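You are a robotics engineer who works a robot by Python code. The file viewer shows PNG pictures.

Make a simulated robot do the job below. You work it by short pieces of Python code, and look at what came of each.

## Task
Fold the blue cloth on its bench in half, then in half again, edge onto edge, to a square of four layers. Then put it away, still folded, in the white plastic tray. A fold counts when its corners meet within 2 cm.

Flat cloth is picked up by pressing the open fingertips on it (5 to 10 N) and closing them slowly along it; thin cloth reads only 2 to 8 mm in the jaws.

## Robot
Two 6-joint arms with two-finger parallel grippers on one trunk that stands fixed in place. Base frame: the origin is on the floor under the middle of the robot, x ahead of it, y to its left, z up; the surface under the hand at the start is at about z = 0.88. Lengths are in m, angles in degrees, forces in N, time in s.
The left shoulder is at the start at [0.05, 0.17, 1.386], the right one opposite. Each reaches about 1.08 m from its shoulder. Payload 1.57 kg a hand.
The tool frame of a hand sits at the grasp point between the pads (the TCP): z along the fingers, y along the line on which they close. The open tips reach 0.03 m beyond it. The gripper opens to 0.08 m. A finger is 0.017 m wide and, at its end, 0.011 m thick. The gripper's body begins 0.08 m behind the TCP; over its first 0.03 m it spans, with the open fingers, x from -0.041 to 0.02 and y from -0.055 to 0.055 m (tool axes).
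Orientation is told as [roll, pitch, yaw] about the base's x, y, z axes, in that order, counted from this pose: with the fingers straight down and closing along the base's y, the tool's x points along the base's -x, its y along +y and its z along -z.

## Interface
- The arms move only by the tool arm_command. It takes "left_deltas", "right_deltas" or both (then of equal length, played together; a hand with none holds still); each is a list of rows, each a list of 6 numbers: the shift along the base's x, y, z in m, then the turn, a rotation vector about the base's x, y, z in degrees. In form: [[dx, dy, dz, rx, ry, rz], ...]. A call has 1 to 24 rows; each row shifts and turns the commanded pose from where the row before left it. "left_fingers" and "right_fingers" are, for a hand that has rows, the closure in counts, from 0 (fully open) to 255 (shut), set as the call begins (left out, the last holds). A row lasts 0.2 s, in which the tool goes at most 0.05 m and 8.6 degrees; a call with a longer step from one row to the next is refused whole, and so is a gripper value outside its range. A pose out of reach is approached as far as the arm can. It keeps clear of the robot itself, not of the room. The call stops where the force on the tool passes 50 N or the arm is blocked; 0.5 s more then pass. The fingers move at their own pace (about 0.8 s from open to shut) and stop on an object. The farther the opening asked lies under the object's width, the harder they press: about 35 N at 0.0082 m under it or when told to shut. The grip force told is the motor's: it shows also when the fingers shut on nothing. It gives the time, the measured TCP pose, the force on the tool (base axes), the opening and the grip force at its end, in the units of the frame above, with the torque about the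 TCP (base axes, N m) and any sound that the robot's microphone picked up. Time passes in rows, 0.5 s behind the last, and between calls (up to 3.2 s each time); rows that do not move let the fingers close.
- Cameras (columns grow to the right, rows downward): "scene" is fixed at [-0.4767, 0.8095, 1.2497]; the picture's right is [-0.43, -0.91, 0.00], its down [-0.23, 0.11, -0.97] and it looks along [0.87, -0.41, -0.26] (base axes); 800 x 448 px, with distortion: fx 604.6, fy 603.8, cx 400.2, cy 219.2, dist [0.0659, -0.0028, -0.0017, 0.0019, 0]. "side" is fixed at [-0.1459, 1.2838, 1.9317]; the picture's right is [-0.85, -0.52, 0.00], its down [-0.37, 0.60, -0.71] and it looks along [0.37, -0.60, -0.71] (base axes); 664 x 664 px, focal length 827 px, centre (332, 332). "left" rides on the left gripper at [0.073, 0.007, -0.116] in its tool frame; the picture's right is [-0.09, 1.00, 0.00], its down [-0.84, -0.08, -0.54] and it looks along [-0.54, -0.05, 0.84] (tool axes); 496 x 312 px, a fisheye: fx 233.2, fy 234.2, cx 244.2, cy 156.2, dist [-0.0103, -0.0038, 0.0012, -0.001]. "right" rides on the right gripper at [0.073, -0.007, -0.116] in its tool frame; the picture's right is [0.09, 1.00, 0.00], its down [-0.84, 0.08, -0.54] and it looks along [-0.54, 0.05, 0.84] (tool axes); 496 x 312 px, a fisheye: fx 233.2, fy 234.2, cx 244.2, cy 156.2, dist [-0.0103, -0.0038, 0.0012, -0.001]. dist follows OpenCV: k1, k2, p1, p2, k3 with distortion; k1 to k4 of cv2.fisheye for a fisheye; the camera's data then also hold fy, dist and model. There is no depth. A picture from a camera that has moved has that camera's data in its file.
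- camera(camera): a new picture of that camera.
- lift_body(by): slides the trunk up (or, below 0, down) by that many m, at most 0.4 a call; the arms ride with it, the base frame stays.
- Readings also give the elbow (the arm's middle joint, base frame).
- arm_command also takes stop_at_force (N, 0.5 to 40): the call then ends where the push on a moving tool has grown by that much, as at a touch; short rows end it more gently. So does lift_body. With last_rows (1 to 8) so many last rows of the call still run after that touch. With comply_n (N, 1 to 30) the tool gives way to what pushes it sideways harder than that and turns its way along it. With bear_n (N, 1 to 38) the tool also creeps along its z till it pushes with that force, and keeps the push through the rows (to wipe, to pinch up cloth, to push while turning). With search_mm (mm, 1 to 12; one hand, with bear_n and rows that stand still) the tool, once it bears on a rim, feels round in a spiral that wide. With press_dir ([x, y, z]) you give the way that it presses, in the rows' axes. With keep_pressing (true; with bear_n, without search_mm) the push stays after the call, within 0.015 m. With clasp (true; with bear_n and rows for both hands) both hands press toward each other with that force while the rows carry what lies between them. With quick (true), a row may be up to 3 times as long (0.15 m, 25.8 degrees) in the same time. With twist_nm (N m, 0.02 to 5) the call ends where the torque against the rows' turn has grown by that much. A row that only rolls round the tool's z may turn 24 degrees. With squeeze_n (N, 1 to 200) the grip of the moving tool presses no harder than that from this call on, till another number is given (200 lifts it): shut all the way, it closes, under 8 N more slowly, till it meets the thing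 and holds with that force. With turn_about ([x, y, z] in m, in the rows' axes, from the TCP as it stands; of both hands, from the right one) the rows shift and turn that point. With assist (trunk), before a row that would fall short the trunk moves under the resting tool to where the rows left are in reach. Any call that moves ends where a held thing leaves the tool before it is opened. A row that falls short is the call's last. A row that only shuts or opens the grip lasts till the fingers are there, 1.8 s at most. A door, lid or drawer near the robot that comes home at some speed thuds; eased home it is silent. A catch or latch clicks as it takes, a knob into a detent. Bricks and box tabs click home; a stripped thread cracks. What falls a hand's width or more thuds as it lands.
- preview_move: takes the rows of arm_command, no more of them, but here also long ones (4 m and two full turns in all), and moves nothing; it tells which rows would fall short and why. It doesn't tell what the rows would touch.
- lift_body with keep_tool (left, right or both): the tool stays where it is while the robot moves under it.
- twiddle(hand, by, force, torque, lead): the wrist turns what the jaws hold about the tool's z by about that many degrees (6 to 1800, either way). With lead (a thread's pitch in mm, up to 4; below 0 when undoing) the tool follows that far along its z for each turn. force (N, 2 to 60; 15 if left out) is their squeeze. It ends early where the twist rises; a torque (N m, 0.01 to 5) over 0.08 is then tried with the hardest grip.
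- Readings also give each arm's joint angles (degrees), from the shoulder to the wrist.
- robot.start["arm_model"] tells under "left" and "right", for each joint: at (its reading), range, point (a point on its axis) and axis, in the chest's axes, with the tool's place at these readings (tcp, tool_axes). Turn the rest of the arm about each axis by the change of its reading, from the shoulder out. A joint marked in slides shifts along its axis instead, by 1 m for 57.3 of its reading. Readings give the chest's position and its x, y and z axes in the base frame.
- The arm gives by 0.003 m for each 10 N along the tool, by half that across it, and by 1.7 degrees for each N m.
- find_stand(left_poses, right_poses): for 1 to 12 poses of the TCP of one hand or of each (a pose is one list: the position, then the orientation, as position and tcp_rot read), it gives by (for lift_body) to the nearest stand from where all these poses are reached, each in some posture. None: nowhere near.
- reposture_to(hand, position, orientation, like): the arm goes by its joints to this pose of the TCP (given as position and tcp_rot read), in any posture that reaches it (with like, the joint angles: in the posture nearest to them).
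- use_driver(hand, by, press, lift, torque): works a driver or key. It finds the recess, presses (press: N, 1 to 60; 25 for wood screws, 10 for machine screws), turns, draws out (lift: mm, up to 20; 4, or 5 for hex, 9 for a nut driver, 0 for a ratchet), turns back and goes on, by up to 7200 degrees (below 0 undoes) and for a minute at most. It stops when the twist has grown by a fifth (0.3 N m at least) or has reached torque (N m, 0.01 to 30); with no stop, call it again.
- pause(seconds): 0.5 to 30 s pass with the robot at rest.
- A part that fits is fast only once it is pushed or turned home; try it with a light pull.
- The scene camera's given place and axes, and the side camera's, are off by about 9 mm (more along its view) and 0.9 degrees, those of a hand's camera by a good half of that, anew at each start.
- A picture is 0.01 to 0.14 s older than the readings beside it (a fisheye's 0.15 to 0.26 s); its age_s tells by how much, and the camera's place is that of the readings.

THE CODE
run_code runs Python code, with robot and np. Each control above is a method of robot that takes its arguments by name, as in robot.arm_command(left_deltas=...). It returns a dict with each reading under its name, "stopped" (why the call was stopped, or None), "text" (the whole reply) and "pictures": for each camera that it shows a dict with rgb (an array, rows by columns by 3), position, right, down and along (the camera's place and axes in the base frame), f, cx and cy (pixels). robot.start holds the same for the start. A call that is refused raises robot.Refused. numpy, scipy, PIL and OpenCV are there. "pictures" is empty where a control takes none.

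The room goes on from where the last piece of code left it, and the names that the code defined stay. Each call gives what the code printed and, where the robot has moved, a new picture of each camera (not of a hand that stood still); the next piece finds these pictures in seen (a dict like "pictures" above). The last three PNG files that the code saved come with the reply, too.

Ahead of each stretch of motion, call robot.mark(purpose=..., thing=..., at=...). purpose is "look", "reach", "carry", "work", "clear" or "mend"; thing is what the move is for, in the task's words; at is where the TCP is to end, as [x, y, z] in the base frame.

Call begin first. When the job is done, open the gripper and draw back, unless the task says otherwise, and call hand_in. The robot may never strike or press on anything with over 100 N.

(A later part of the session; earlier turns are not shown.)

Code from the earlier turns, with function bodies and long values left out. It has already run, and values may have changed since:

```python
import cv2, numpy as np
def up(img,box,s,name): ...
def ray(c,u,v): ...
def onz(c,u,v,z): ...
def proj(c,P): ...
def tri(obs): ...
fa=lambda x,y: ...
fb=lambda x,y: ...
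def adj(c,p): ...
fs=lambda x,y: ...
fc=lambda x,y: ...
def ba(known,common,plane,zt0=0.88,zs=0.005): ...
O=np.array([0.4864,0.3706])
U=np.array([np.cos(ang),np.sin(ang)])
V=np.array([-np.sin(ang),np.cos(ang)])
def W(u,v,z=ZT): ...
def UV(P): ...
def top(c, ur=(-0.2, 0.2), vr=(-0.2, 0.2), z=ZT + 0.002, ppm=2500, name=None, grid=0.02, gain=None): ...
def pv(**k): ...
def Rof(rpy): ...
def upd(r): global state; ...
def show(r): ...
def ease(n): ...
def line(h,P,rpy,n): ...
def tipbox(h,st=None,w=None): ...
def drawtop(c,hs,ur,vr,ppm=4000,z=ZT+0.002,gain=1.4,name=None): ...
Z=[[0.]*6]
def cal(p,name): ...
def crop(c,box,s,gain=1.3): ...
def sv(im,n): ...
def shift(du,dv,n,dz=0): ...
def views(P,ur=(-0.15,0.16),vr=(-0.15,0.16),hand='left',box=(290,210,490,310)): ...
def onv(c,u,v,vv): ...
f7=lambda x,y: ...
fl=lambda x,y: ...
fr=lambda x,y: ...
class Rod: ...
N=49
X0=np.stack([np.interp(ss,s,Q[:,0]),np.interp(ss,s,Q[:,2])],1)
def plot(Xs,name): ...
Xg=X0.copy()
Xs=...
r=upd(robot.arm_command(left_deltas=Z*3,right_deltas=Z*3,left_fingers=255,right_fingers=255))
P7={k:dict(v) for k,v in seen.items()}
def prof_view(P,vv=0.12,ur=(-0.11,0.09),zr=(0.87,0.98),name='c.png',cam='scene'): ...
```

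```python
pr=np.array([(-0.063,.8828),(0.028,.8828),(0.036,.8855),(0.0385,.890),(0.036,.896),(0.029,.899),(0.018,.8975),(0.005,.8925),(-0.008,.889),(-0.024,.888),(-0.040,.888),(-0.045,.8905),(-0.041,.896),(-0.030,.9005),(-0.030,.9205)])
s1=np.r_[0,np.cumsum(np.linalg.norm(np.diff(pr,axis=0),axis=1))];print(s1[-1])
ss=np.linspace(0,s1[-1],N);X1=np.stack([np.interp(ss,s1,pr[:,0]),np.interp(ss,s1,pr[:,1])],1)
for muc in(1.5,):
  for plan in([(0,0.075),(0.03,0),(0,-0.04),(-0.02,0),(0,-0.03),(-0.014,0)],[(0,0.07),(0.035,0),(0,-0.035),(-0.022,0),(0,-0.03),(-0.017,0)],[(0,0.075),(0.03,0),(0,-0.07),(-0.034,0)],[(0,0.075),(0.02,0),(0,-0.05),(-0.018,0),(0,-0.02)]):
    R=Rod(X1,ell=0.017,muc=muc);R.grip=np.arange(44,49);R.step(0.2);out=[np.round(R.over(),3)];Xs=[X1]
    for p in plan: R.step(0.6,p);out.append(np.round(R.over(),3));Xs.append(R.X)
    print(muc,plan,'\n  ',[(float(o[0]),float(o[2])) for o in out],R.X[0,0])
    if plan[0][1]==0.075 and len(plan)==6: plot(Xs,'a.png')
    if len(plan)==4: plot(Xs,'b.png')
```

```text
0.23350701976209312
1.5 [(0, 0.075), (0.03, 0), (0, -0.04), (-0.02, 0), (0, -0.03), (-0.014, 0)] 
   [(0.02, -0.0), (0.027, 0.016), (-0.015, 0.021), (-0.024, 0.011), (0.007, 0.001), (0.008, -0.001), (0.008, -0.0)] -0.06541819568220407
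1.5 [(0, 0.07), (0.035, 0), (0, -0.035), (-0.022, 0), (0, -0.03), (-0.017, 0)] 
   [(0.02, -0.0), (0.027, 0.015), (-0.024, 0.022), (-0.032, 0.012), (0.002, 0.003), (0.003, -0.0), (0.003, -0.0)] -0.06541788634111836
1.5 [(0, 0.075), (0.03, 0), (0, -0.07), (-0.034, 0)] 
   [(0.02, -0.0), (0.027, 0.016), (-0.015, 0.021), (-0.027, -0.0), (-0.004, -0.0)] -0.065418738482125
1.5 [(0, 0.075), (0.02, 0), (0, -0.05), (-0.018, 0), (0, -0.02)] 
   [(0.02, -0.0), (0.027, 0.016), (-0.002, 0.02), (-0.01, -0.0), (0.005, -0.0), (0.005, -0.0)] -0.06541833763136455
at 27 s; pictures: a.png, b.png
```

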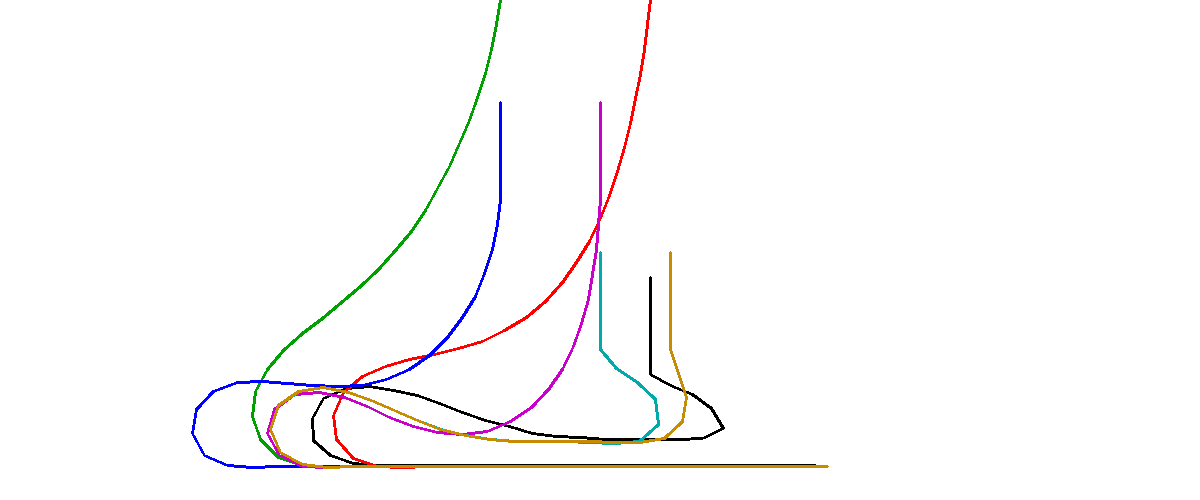

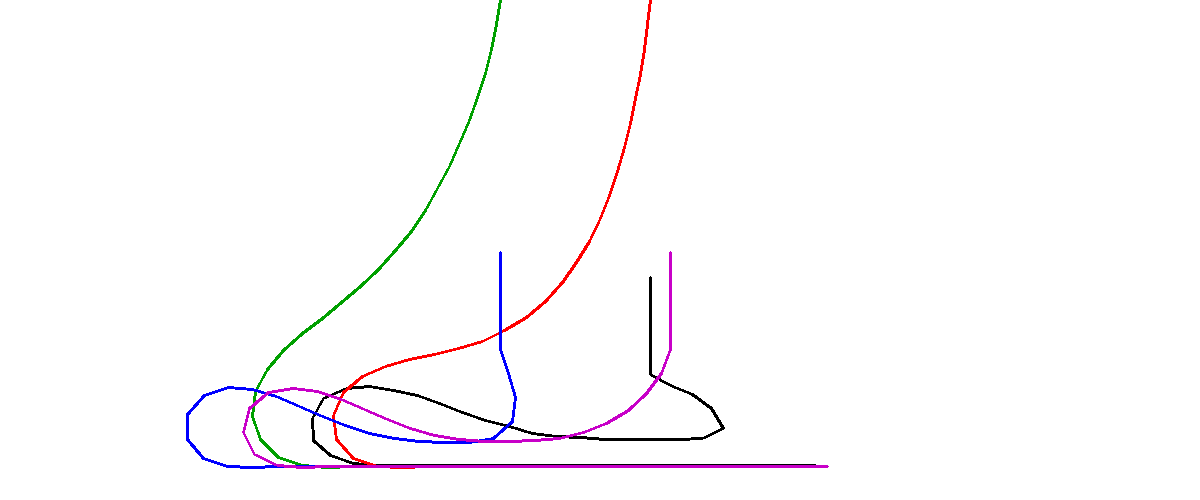

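```python
r=upd(robot.lift_body(by=0.075));show(r)
r=upd(robot.arm_command(left_deltas=shift(0.024,0,3),right_deltas=shift(0.023,0,3)));show(r)
r=upd(robot.lift_body(by=-0.062));show(r)
```

```text
stopped: None t 28.2 chest z 1.2254
left uvz [-0.0293  0.0988  1.0051] rot [-0.1, -0.1, -48.7] F [-0.2, 0.4, -0.8] T [0.03, -0.02, -0.01] open 0.0028 gf 18.5 q [36.2, 0.0, 0.2, 1.6, 0.1, -90.0, -84.7]
right uvz [-0.0309 -0.0948  1.0054] rot [-0.2, -0.2, -48.6] F [0.5, 0.4, 0.1] T [0.0, 0.0, -0.03] open 0.0028 gf 21.5 q [-43.4, 0.0, 6.4, 8.2, -0.1, -90.0, 91.9]
stopped: None t 29.2 chest z 1.2255
left uvz [-0.004   0.0989  1.006 ] rot [-0.2, -0.1, -48.7] F [0.7, -0.7, -0.5] T [0.02, 0.0, 0.0] open 0.0028 gf 19.4 q [36.3, 0.0, 0.9, 2.3, 0.1, -90.0, -84.9]
right uvz [-0.0073 -0.0941  1.006 ] rot [-0.2, -0.1, -48.5] F [0.0, 0.4, -0.4] T [0.02, 0.01, 0.0] open 0.0028 gf 21.2 q [-43.3, 0.0, 7.1, 8.8, -0.1, -90.1, 91.9]
stopped: None t 30.6 chest z 1.1644
left uvz [-0.0051  0.0985  0.9433] rot [-0.1, -0.1, -48.7] F [0.6, -0.3, 0.0] T [0.02, -0.05, 0.02] open 0.0028 gf 19.7 q [36.4, 0.0, 0.9, 2.3, 0.1, -90.0, -85.0]
right uvz [-0.0069 -0.0936  0.9436] rot [-0.2, -0.1, -48.5] F [-0.6, 0.9, 0.5] T [0.02, 0.0, 0.01] open 0.0028 gf 22.0 q [-43.4, 0.0, 7.0, 8.8, -0.1, -90.0, 91.9]
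at 31 s; pictures: scene, right, left, side
```

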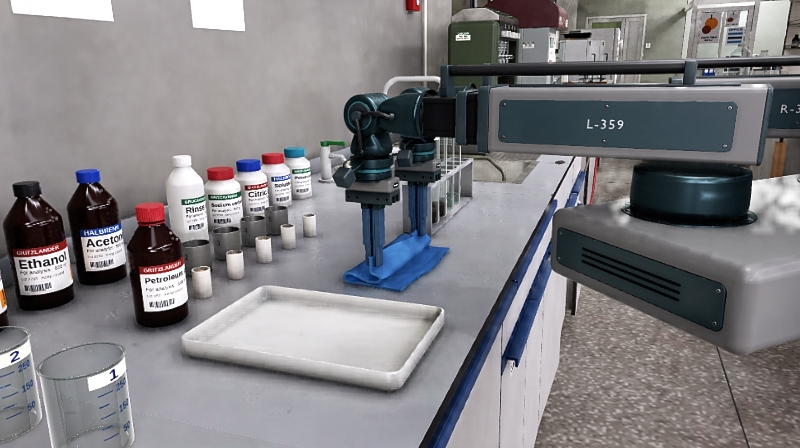

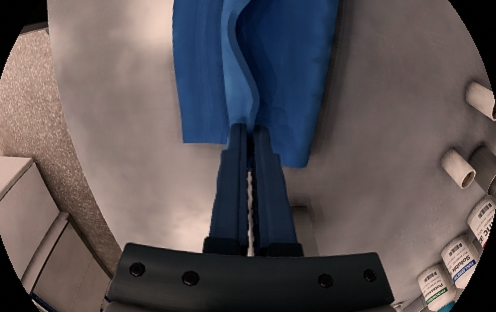

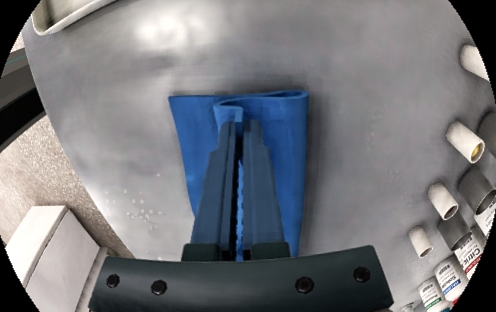

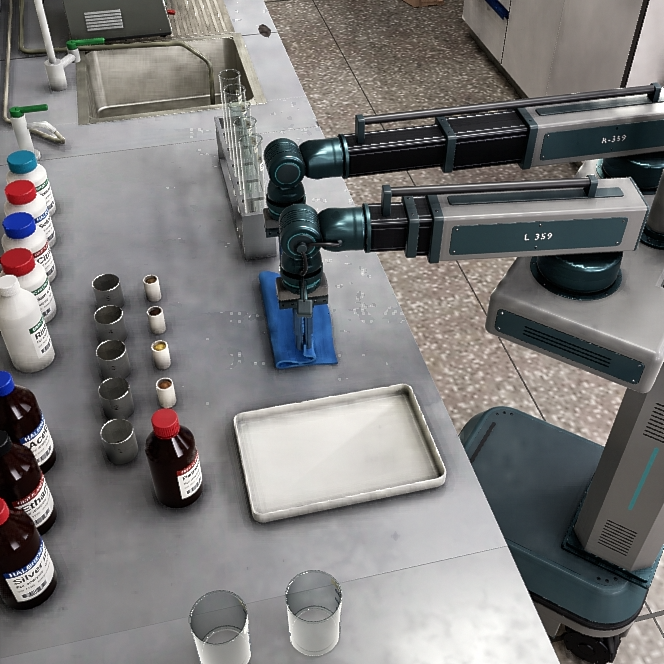

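```python
P8={k:dict(v) for k,v in seen.items()}
views(P8);prof_view(P8,name='a.png')
```

```text
at 31 s; pictures: c.png, b.png, a.png
```

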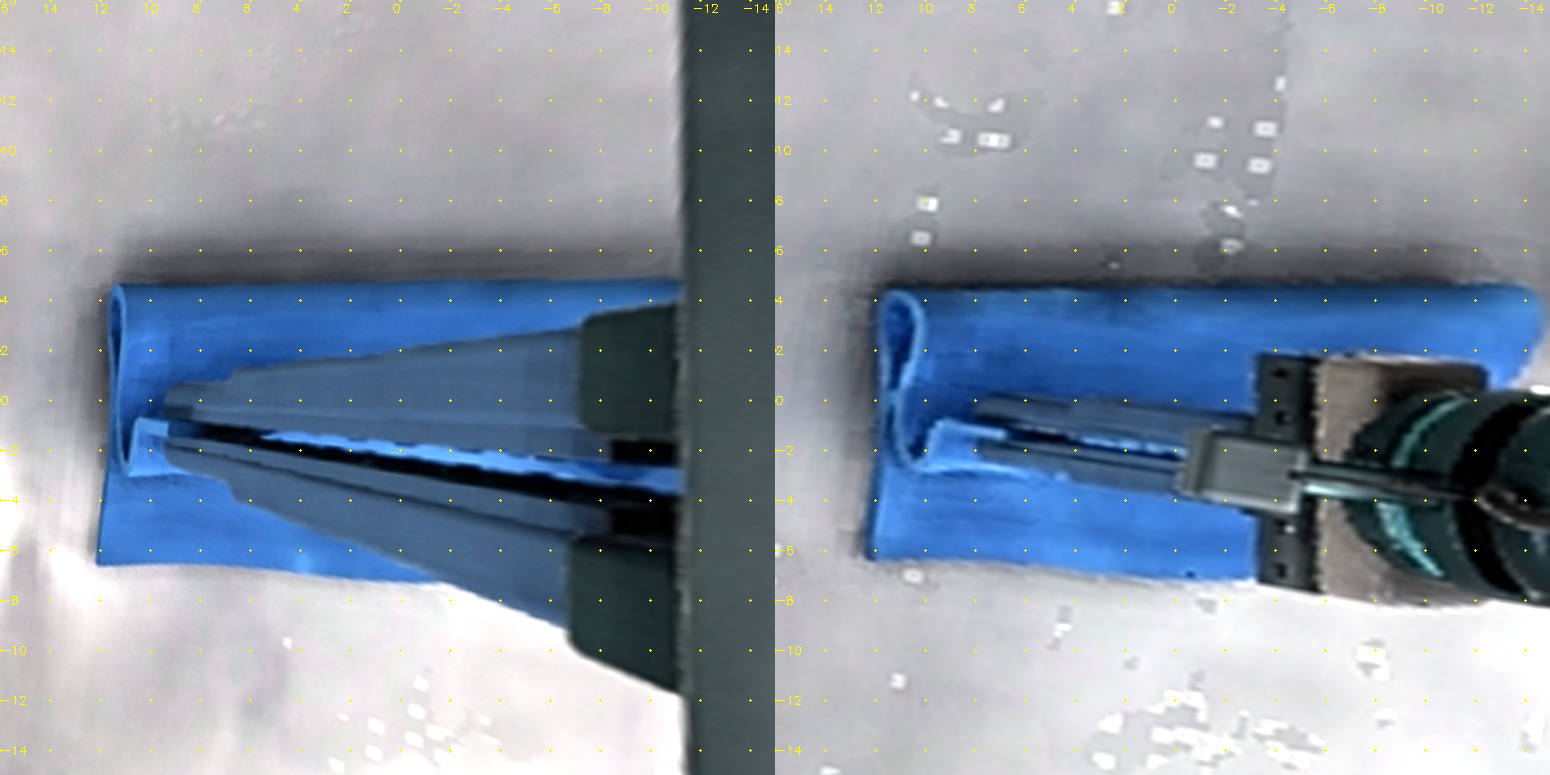

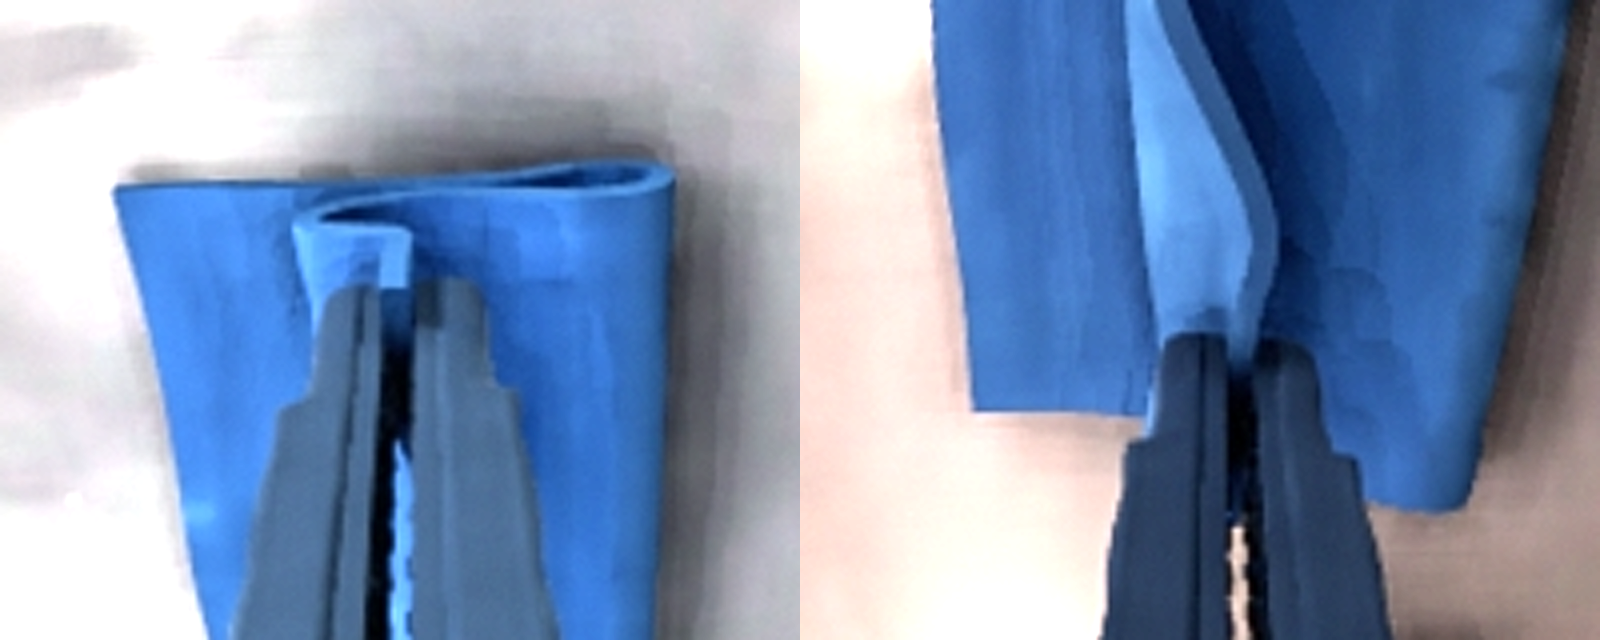

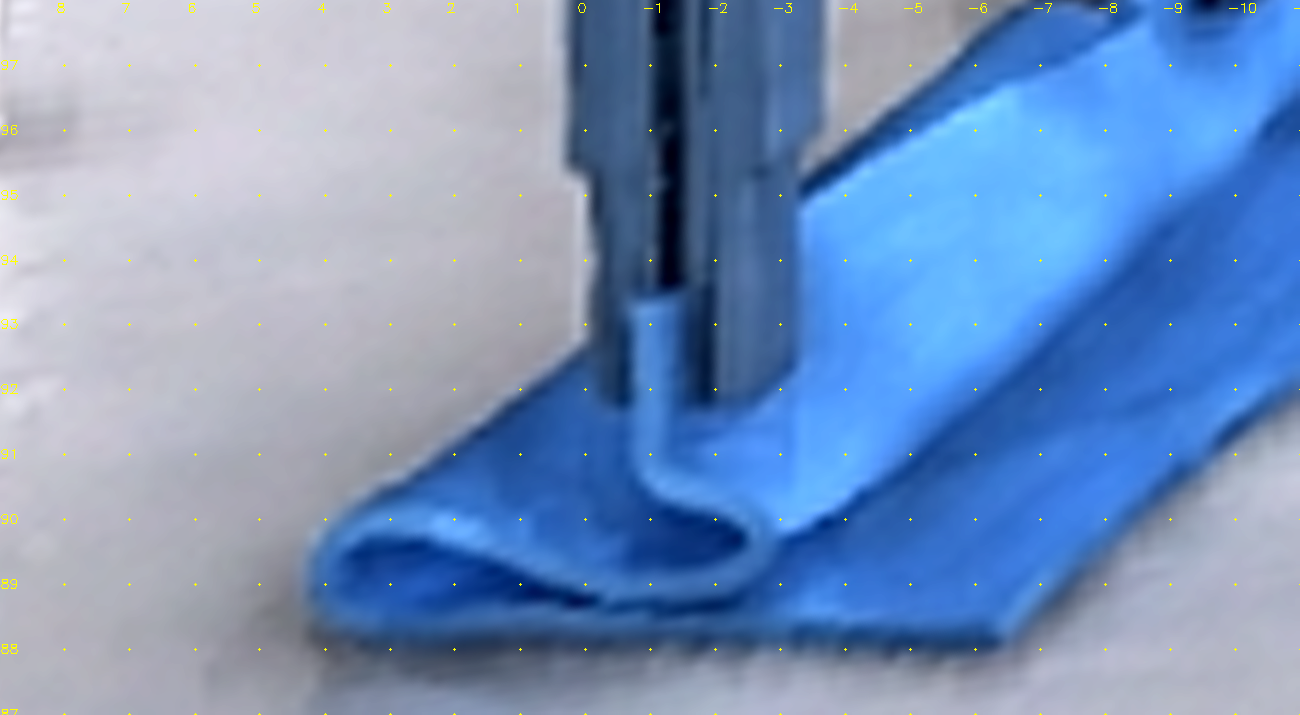

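```python
r=upd(robot.lift_body(by=0.06));show(r)
r=upd(robot.arm_command(left_deltas=shift(0.028,0,3),right_deltas=shift(0.028,0,3)));show(r)
Pm={'scene':robot.camera(camera='scene')['pictures']['scene']}
r=upd(robot.lift_body(by=-0.06));show(r)
prof_view(Pm,name='b.png',zr=(0.87,1.0))
```

```text
stopped: None t 32.2 chest z 1.2232
left uvz [-0.0048  0.0974  1.0017] rot [-0.2, -0.1, -48.7] F [0.0, 0.0, 0.5] T [-0.02, 0.03, 0.04] open 0.0028 gf 18.6 q [36.3, 0.0, 0.9, 2.3, 0.1, -90.0, -84.9]
right uvz [-0.0068 -0.0945  1.0038] rot [-0.1, -0.1, -48.6] F [0.3, -0.6, -0.5] T [0.0, -0.03, -0.02] open 0.0028 gf 21.9 q [-43.3, 0.0, 7.1, 8.8, -0.1, -90.0, 91.9]
stopped: None t 33.8 chest z 1.2233
left uvz [0.0211 0.0978 1.0032] rot [-0.2, -0.1, -48.7] F [-0.1, 0.1, 0.1] T [0.02, 0.01, 0.01] open 0.0028 gf 18.9 q [36.6, 0.0, 1.7, 3.1, 0.1, -90.0, -85.1]
right uvz [ 0.0199 -0.095   1.0042] rot [-0.1, -0.1, -48.6] F [0.9, 0.2, 0.6] T [0.04, 0.0, 0.0] open 0.0028 gf 22.0 q [-43.2, 0.0, 7.9, 9.6, -0.1, -90.0, 91.8]
stopped: None t 35.1 chest z 1.1639
left uvz [0.0211 0.0975 0.9422] rot [-0.1, -0.1, -48.7] F [-0.7, 0.4, 0.1] T [-0.01, 0.02, 0.0] open 0.0028 gf 19.3 q [36.6, 0.0, 1.6, 3.1, 0.1, -90.0, -85.1]
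right uvz [ 0.0218 -0.0943  0.9439] rot [-0.2, 0.0, -48.5] F [0.0, -0.8, 0.0] T [0.04, 0.02, -0.03] open 0.0028 gf 22.0 q [-43.2, 0.0, 7.9, 9.6, -0.1, -90.0, 91.8]
at 35 s; pictures: scene, right, left, side, b.png
```

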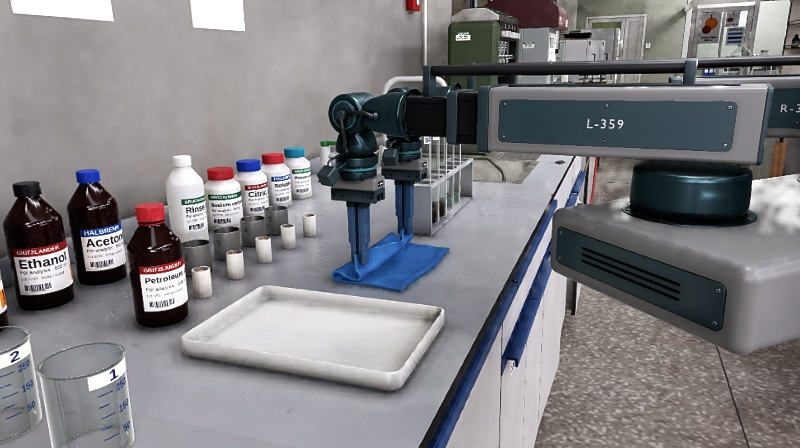

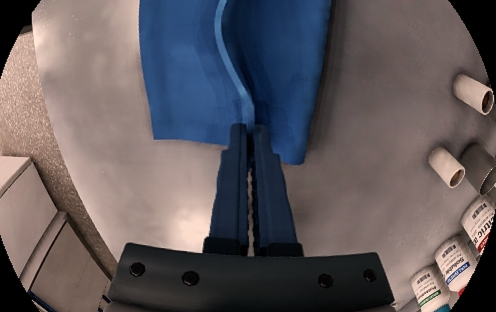

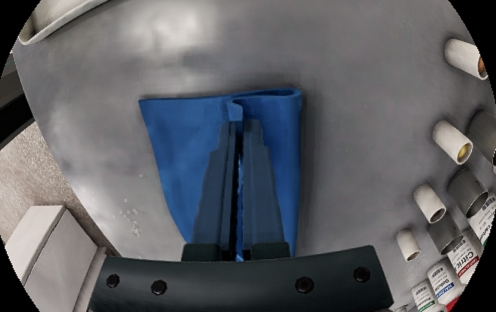

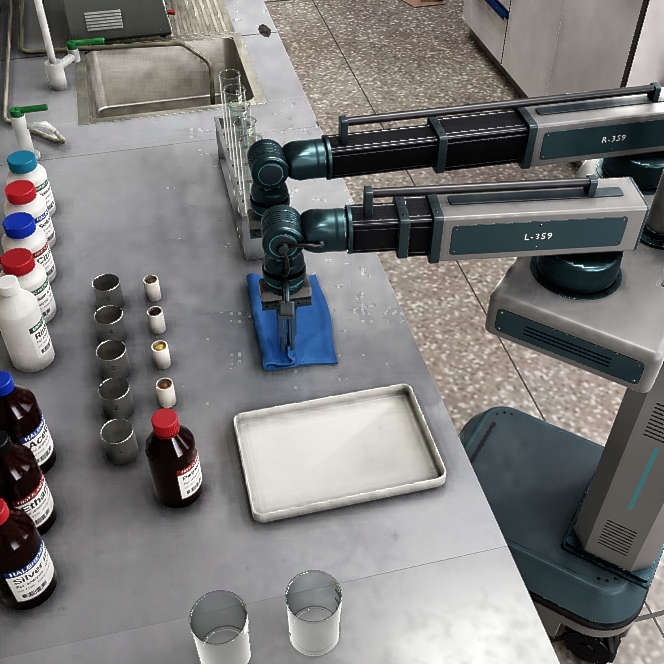

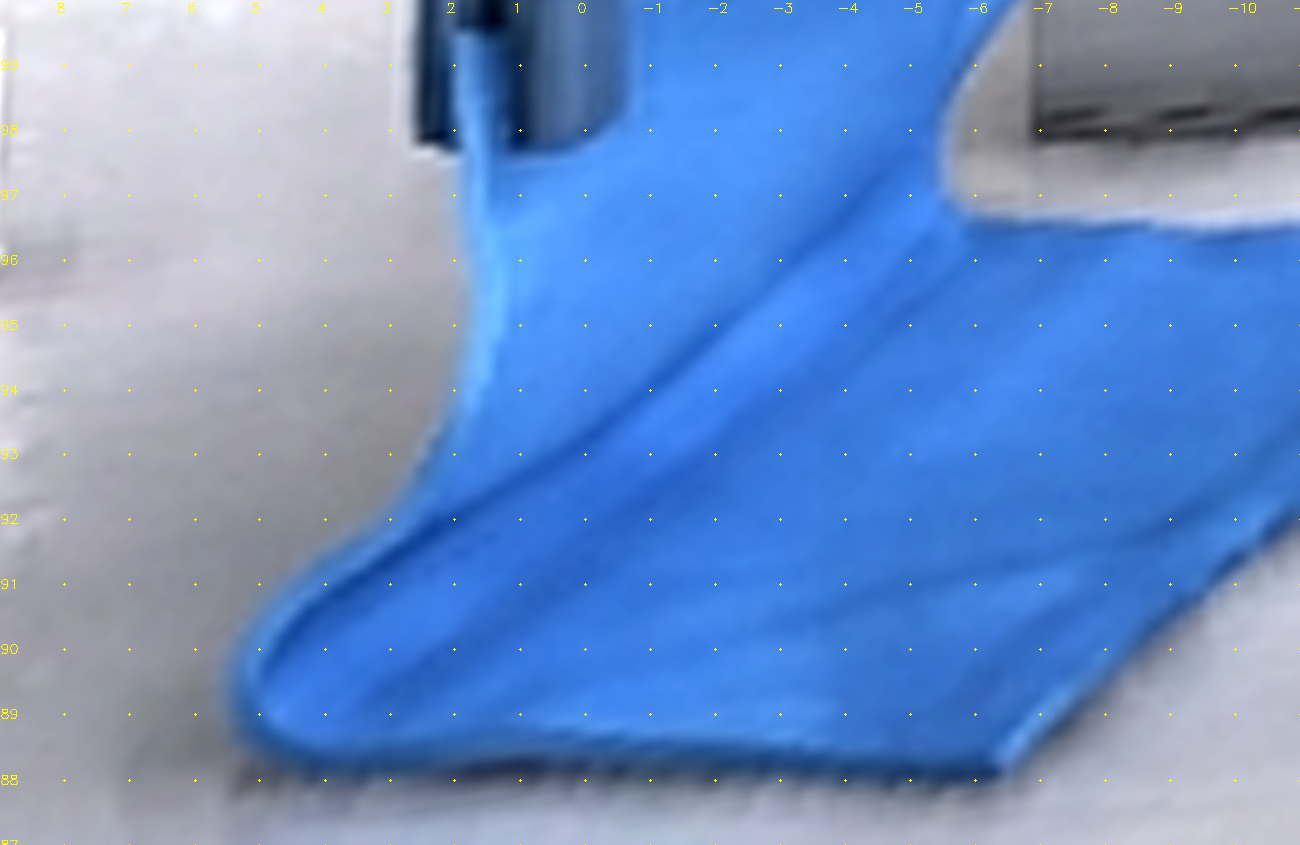

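```python
P9={k:dict(v) for k,v in seen.items()}
views(P9);prof_view(P9,name='a.png')
```

```text
at 35 s; pictures: c.png, b.png, a.png
```

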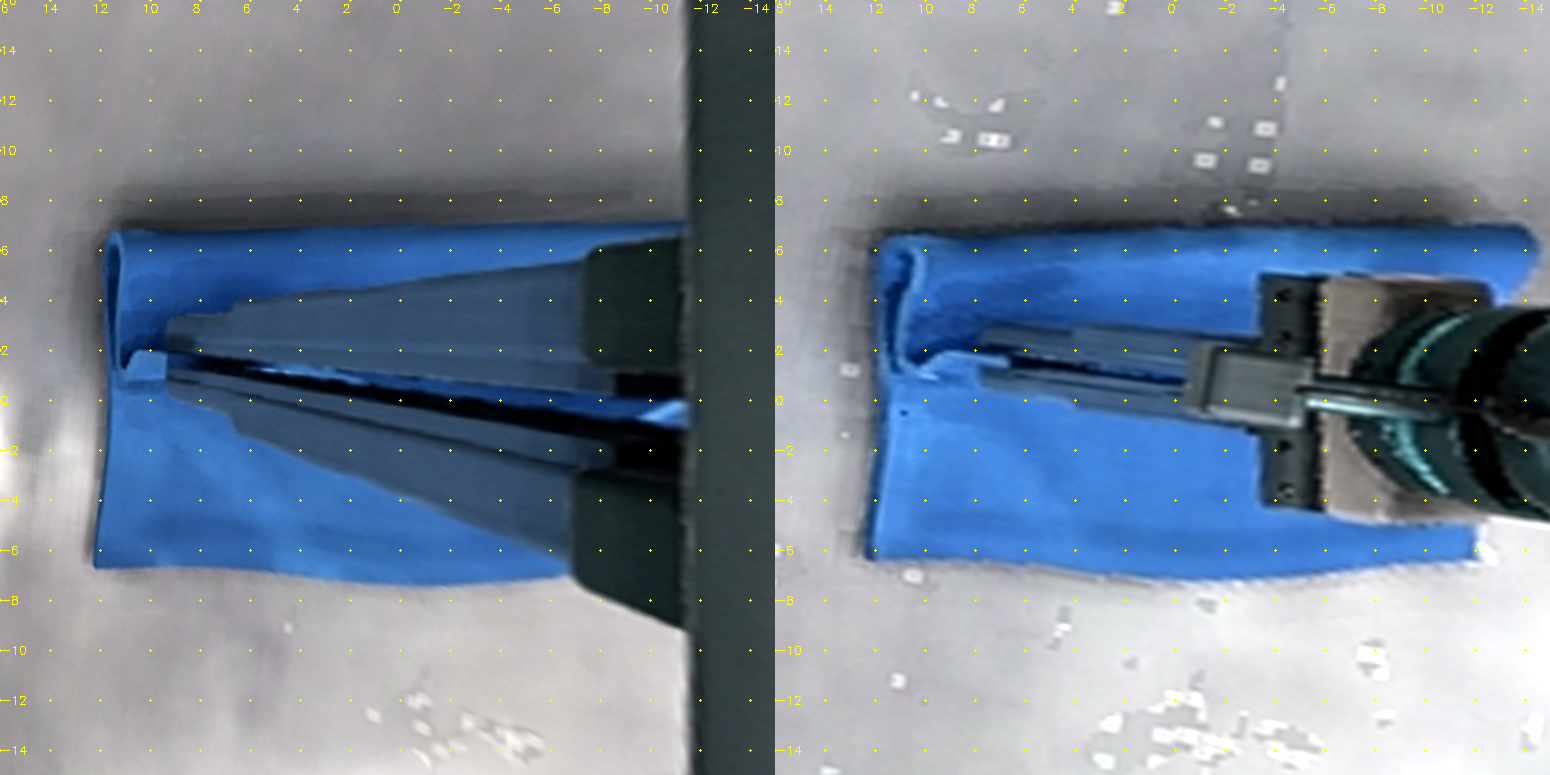

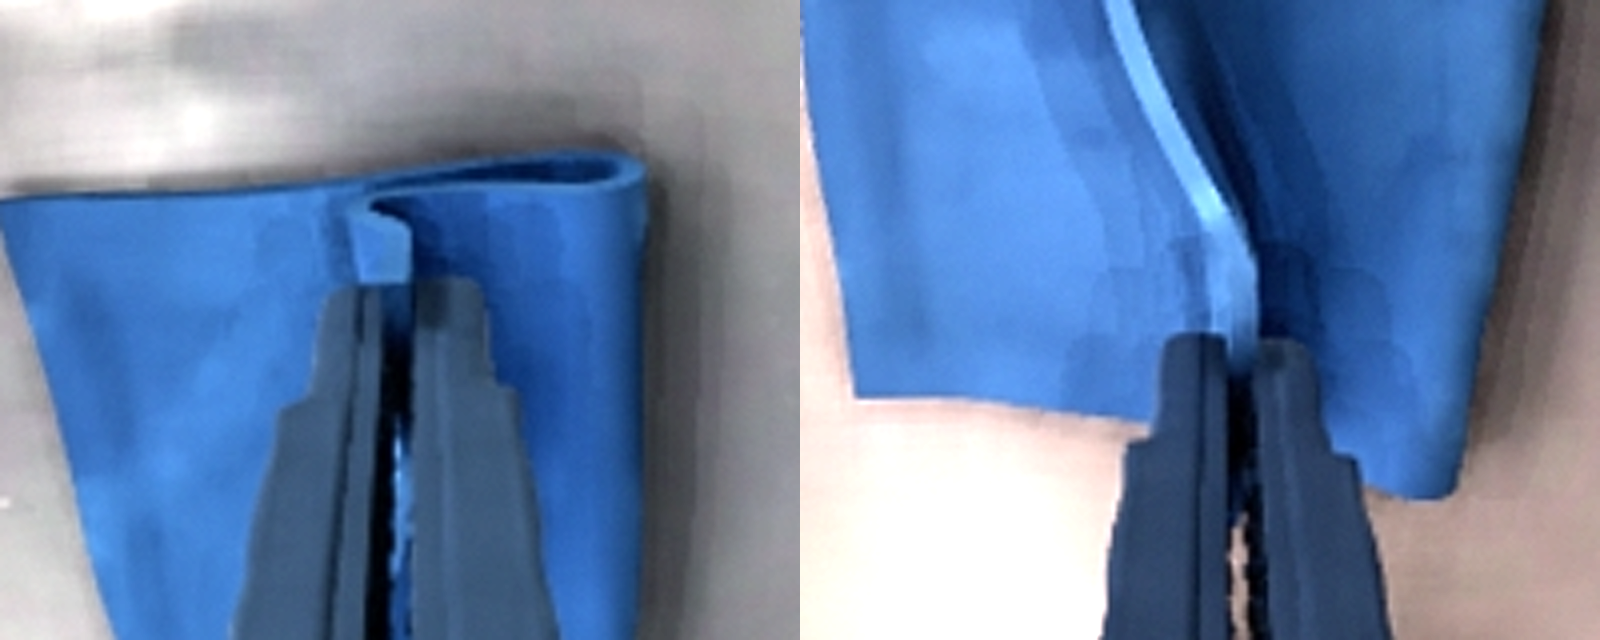

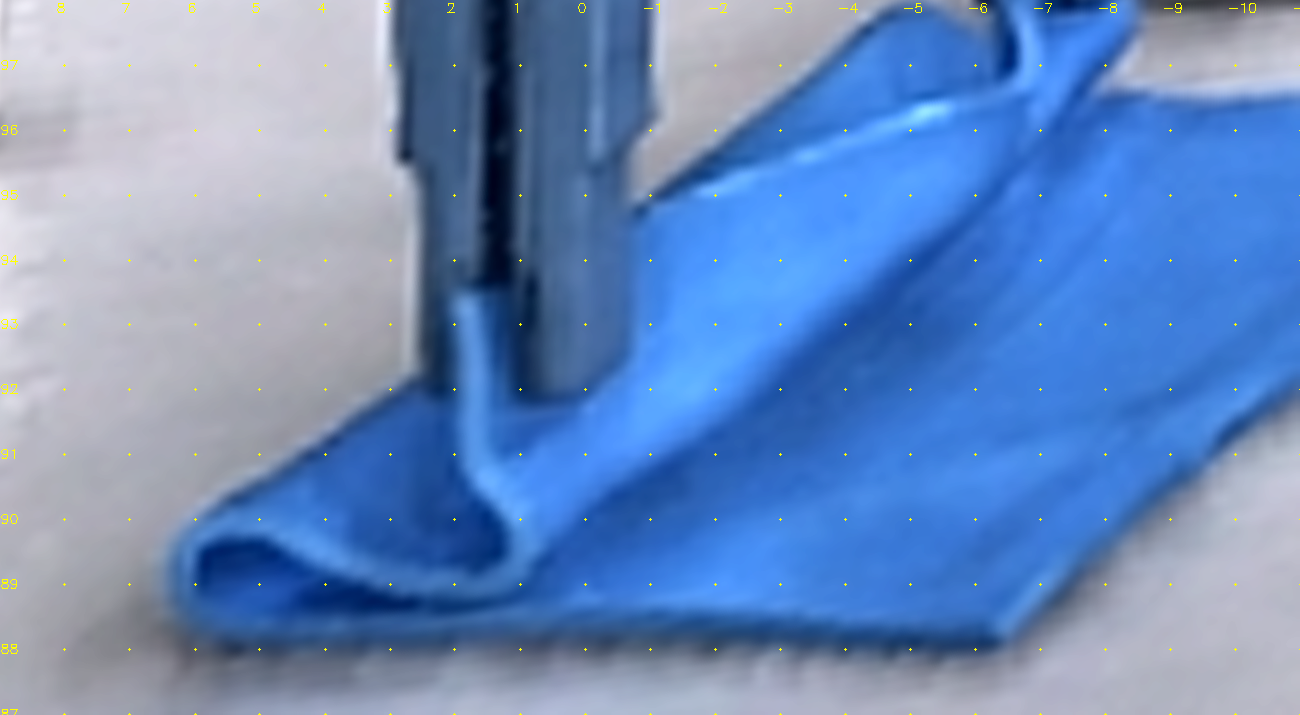

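```python
robot.mark(purpose='work',thing='blue cloth, first fold: edge onto edge',at=list(map(float,W(-0.025,0.098,0.943))))
r=upd(robot.arm_command(left_deltas=shift(-0.042,0.001,6),right_deltas=shift(-0.043,0.0,6)));show(r)
P10={k:robot.camera(camera=k)['pictures'][k] for k in('scene','side','left','right')}
views(P10);prof_view(P10,name='a.png')
```

```text
stopped: None t 36.7 chest z 1.1641
left uvz [-0.02    0.0977  0.9438] rot [-0.1, -0.1, -48.7] F [0.3, 0.3, 0.0] T [0.0, -0.04, 0.0] open 0.0028 gf 19.0 q [36.2, 0.0, 0.5, 1.9, 0.1, -89.9, -84.8]
right uvz [-0.0228 -0.0959  0.9448] rot [-0.2, 0.0, -48.5] F [0.5, -1.0, -0.1] T [0.03, 0.02, 0.0] open 0.0028 gf 22.4 q [-43.3, 0.0, 6.6, 8.3, -0.1, -90.0, 91.9]
at 37 s; pictures: scene, right, left, side, c.png, b.png, a.png
```

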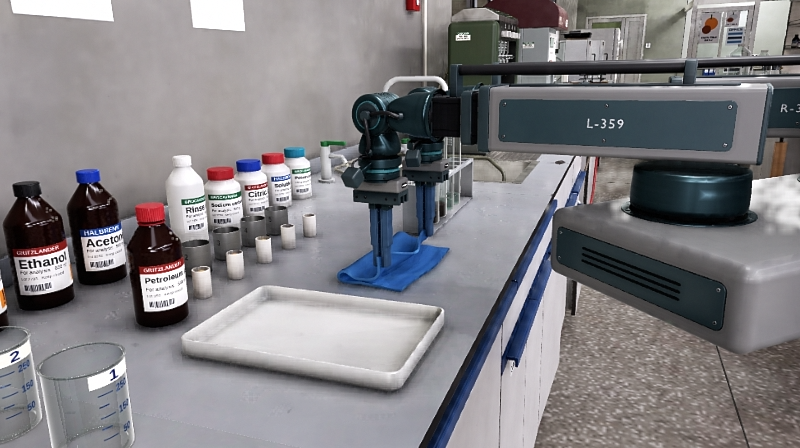

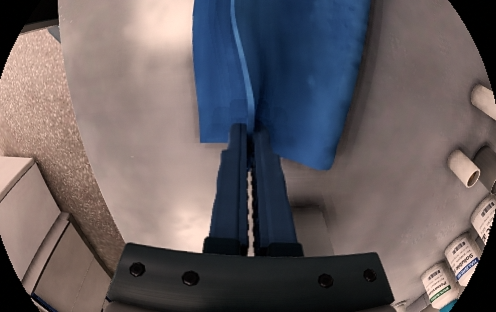

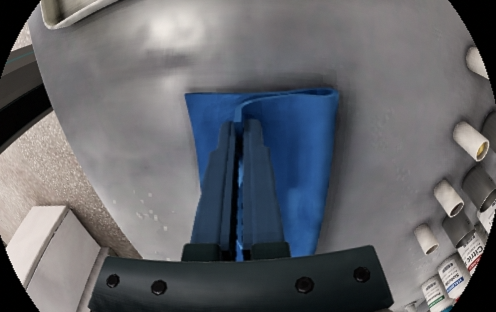

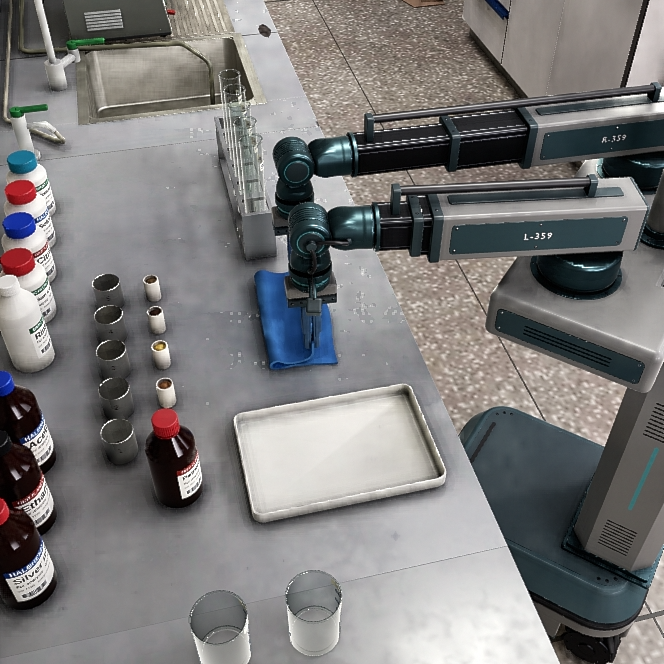

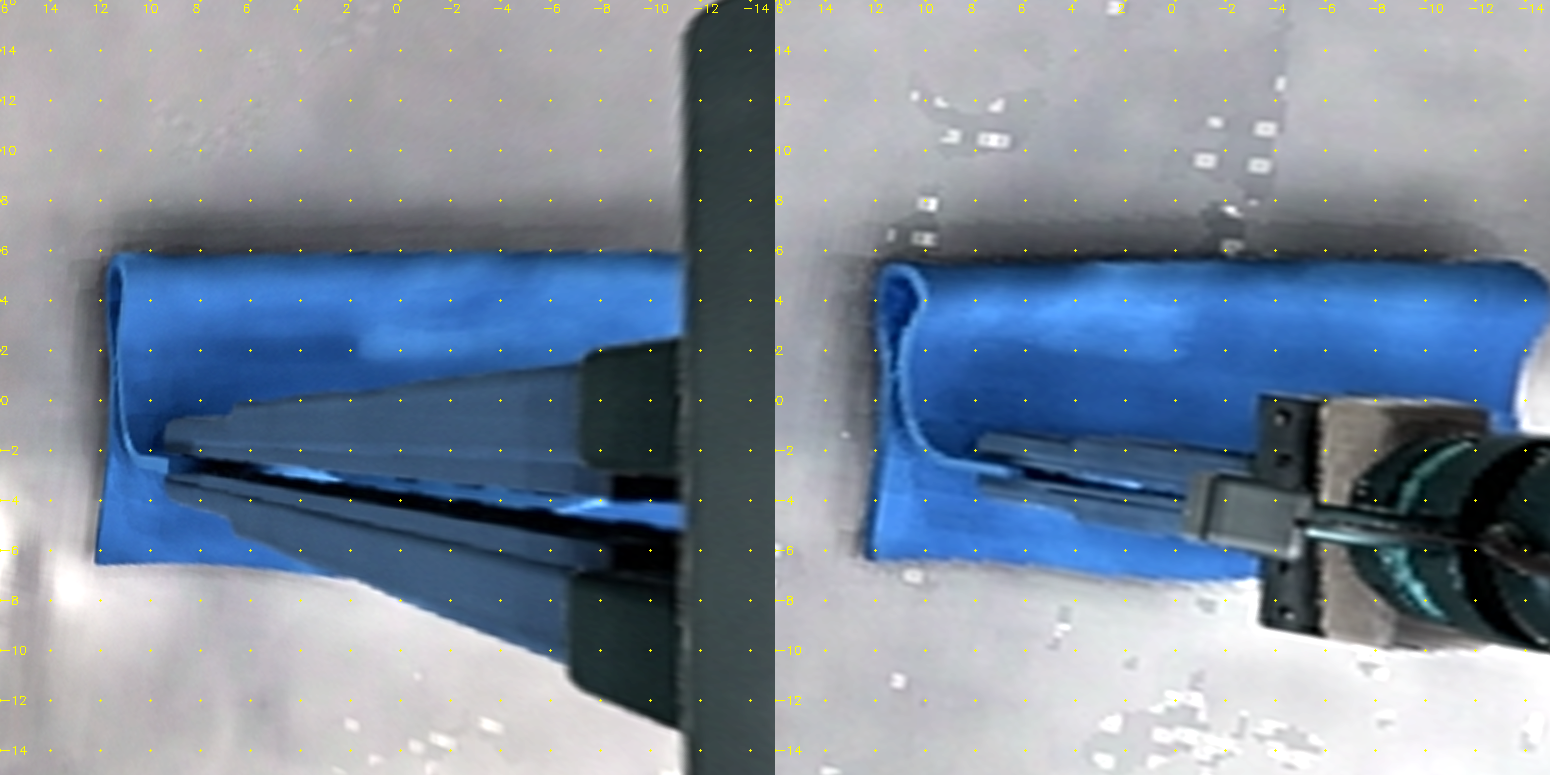

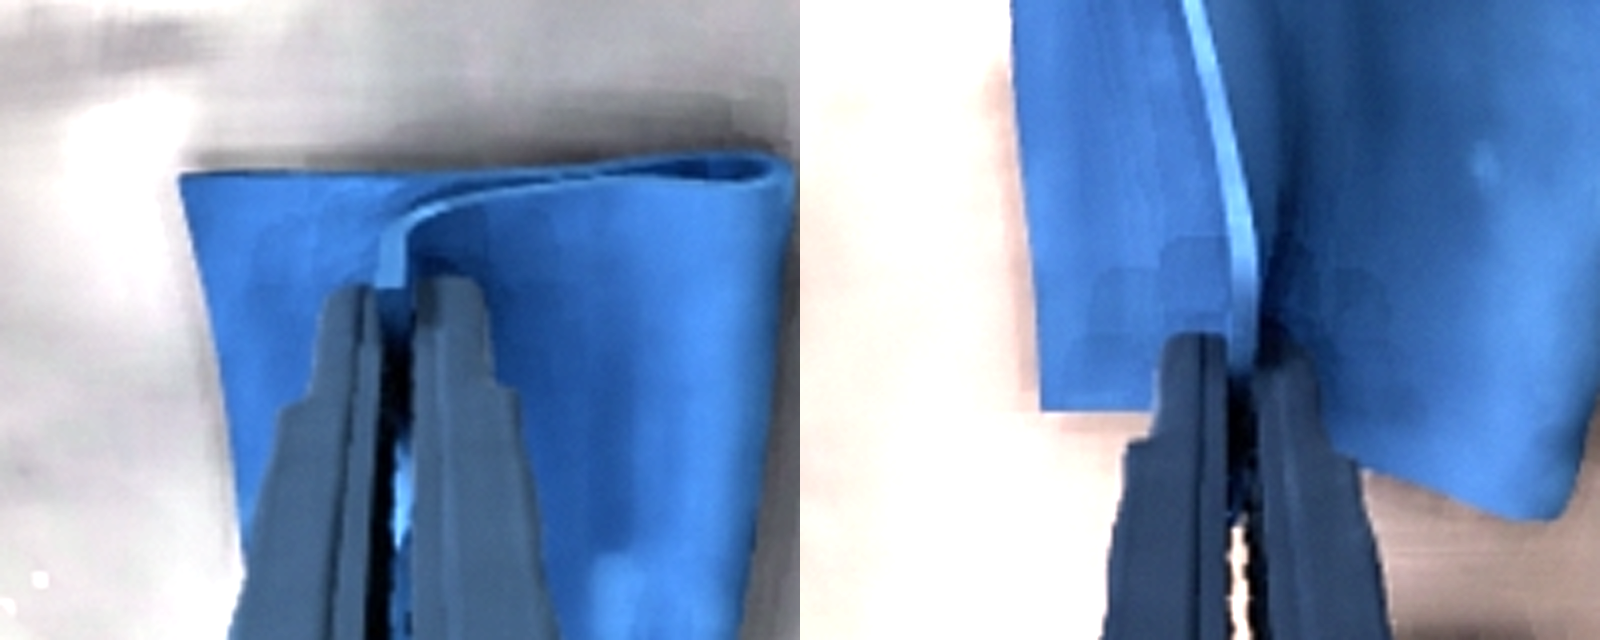

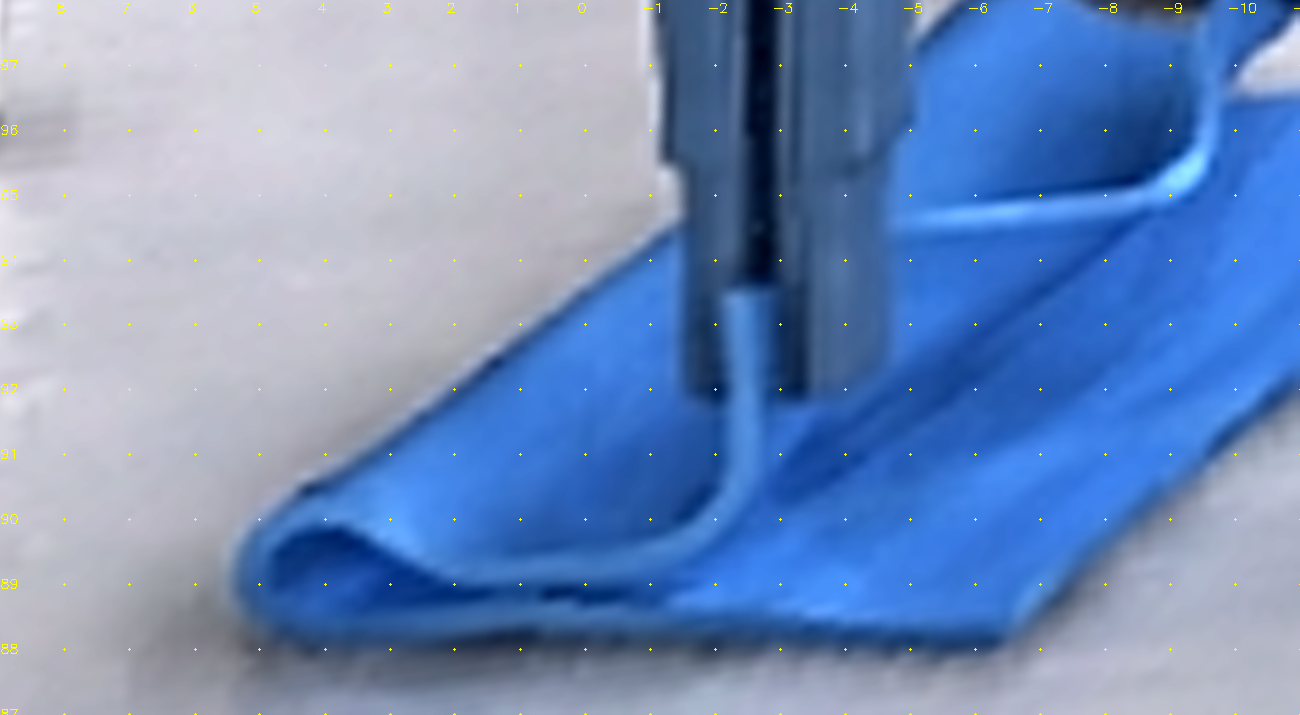

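```python
r=upd(robot.arm_command(left_deltas=shift(-0.007,0.0,2),right_deltas=shift(-0.005,0.0,2)));show(r)
robot.mark(purpose='clear',thing='blue cloth, let go of the first fold',at=list(map(float,W(-0.028,0.098,0.943))))
r=upd(robot.arm_command(left_deltas=Z*3,right_deltas=Z*3,left_fingers=0,right_fingers=0));show(r)
```

```text
stopped: None t 37.5 chest z 1.1635
left uvz [-0.0267  0.0977  0.9437] rot [-0.1, -0.1, -48.7] F [0.1, -0.1, -0.3] T [-0.04, -0.03, 0.03] open 0.0028 gf 18.9 q [36.1, 0.0, 0.2, 1.6, 0.1, -89.9, -84.7]
right uvz [-0.0289 -0.0941  0.9429] rot [0.0, 0.0, -48.6] F [-0.8, 0.1, 0.6] T [0.04, -0.02, 0.0] open 0.0028 gf 21.7 q [-43.4, 0.0, 6.5, 8.2, -0.1, -90.0, 91.9]
stopped: None t 40.0 chest z 1.1638
left uvz [-0.0267  0.0982  0.9433] rot [-0.2, 0.0, -48.7] F [-1.0, 0.3, -0.1] T [0.02, -0.02, -0.01] open 0.0801 gf 0.1 q [36.1, 0.0, 0.3, 1.7, 0.0, -90.0, -84.7]
right uvz [-0.03   -0.0946  0.9444] rot [-0.3, -0.1, -48.6] F [0.2, 0.1, -0.1] T [-0.01, 0.02, -0.01] open 0.0801 gf 0.1 q [-43.4, 0.0, 6.5, 8.2, -0.1, -90.3, 91.9]
at 40 s; pictures: scene, right, left, side
```

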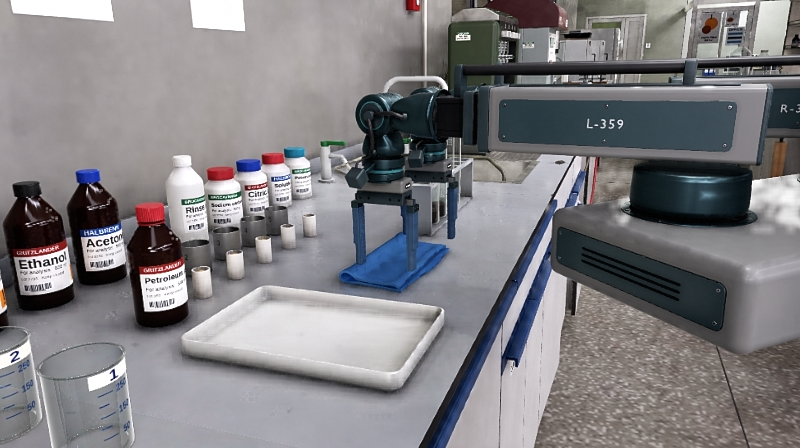

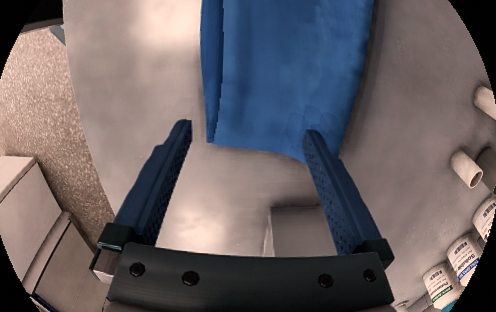

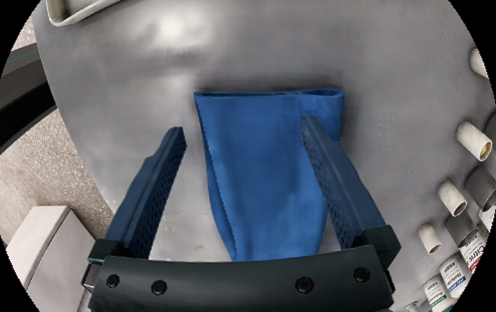

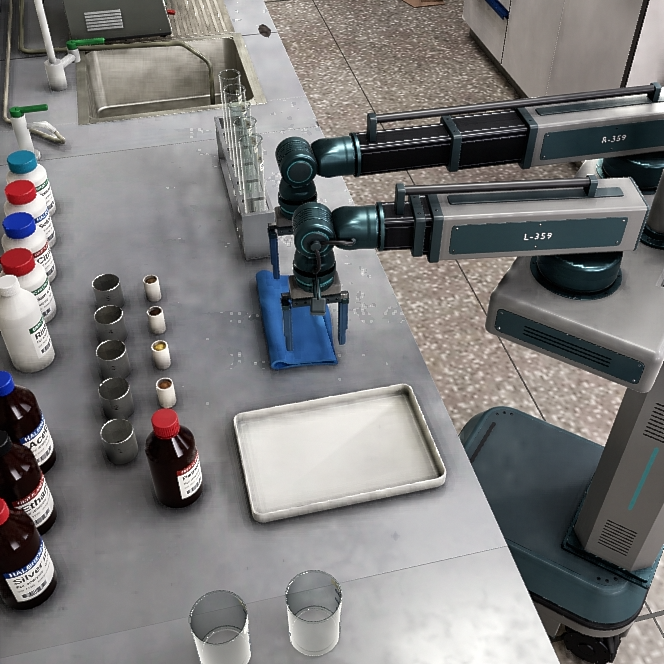

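```python
P11={k:dict(v) for k,v in seen.items()}
views(P11)
```

```text
at 40 s; pictures: a.png, c.png, b.png
```

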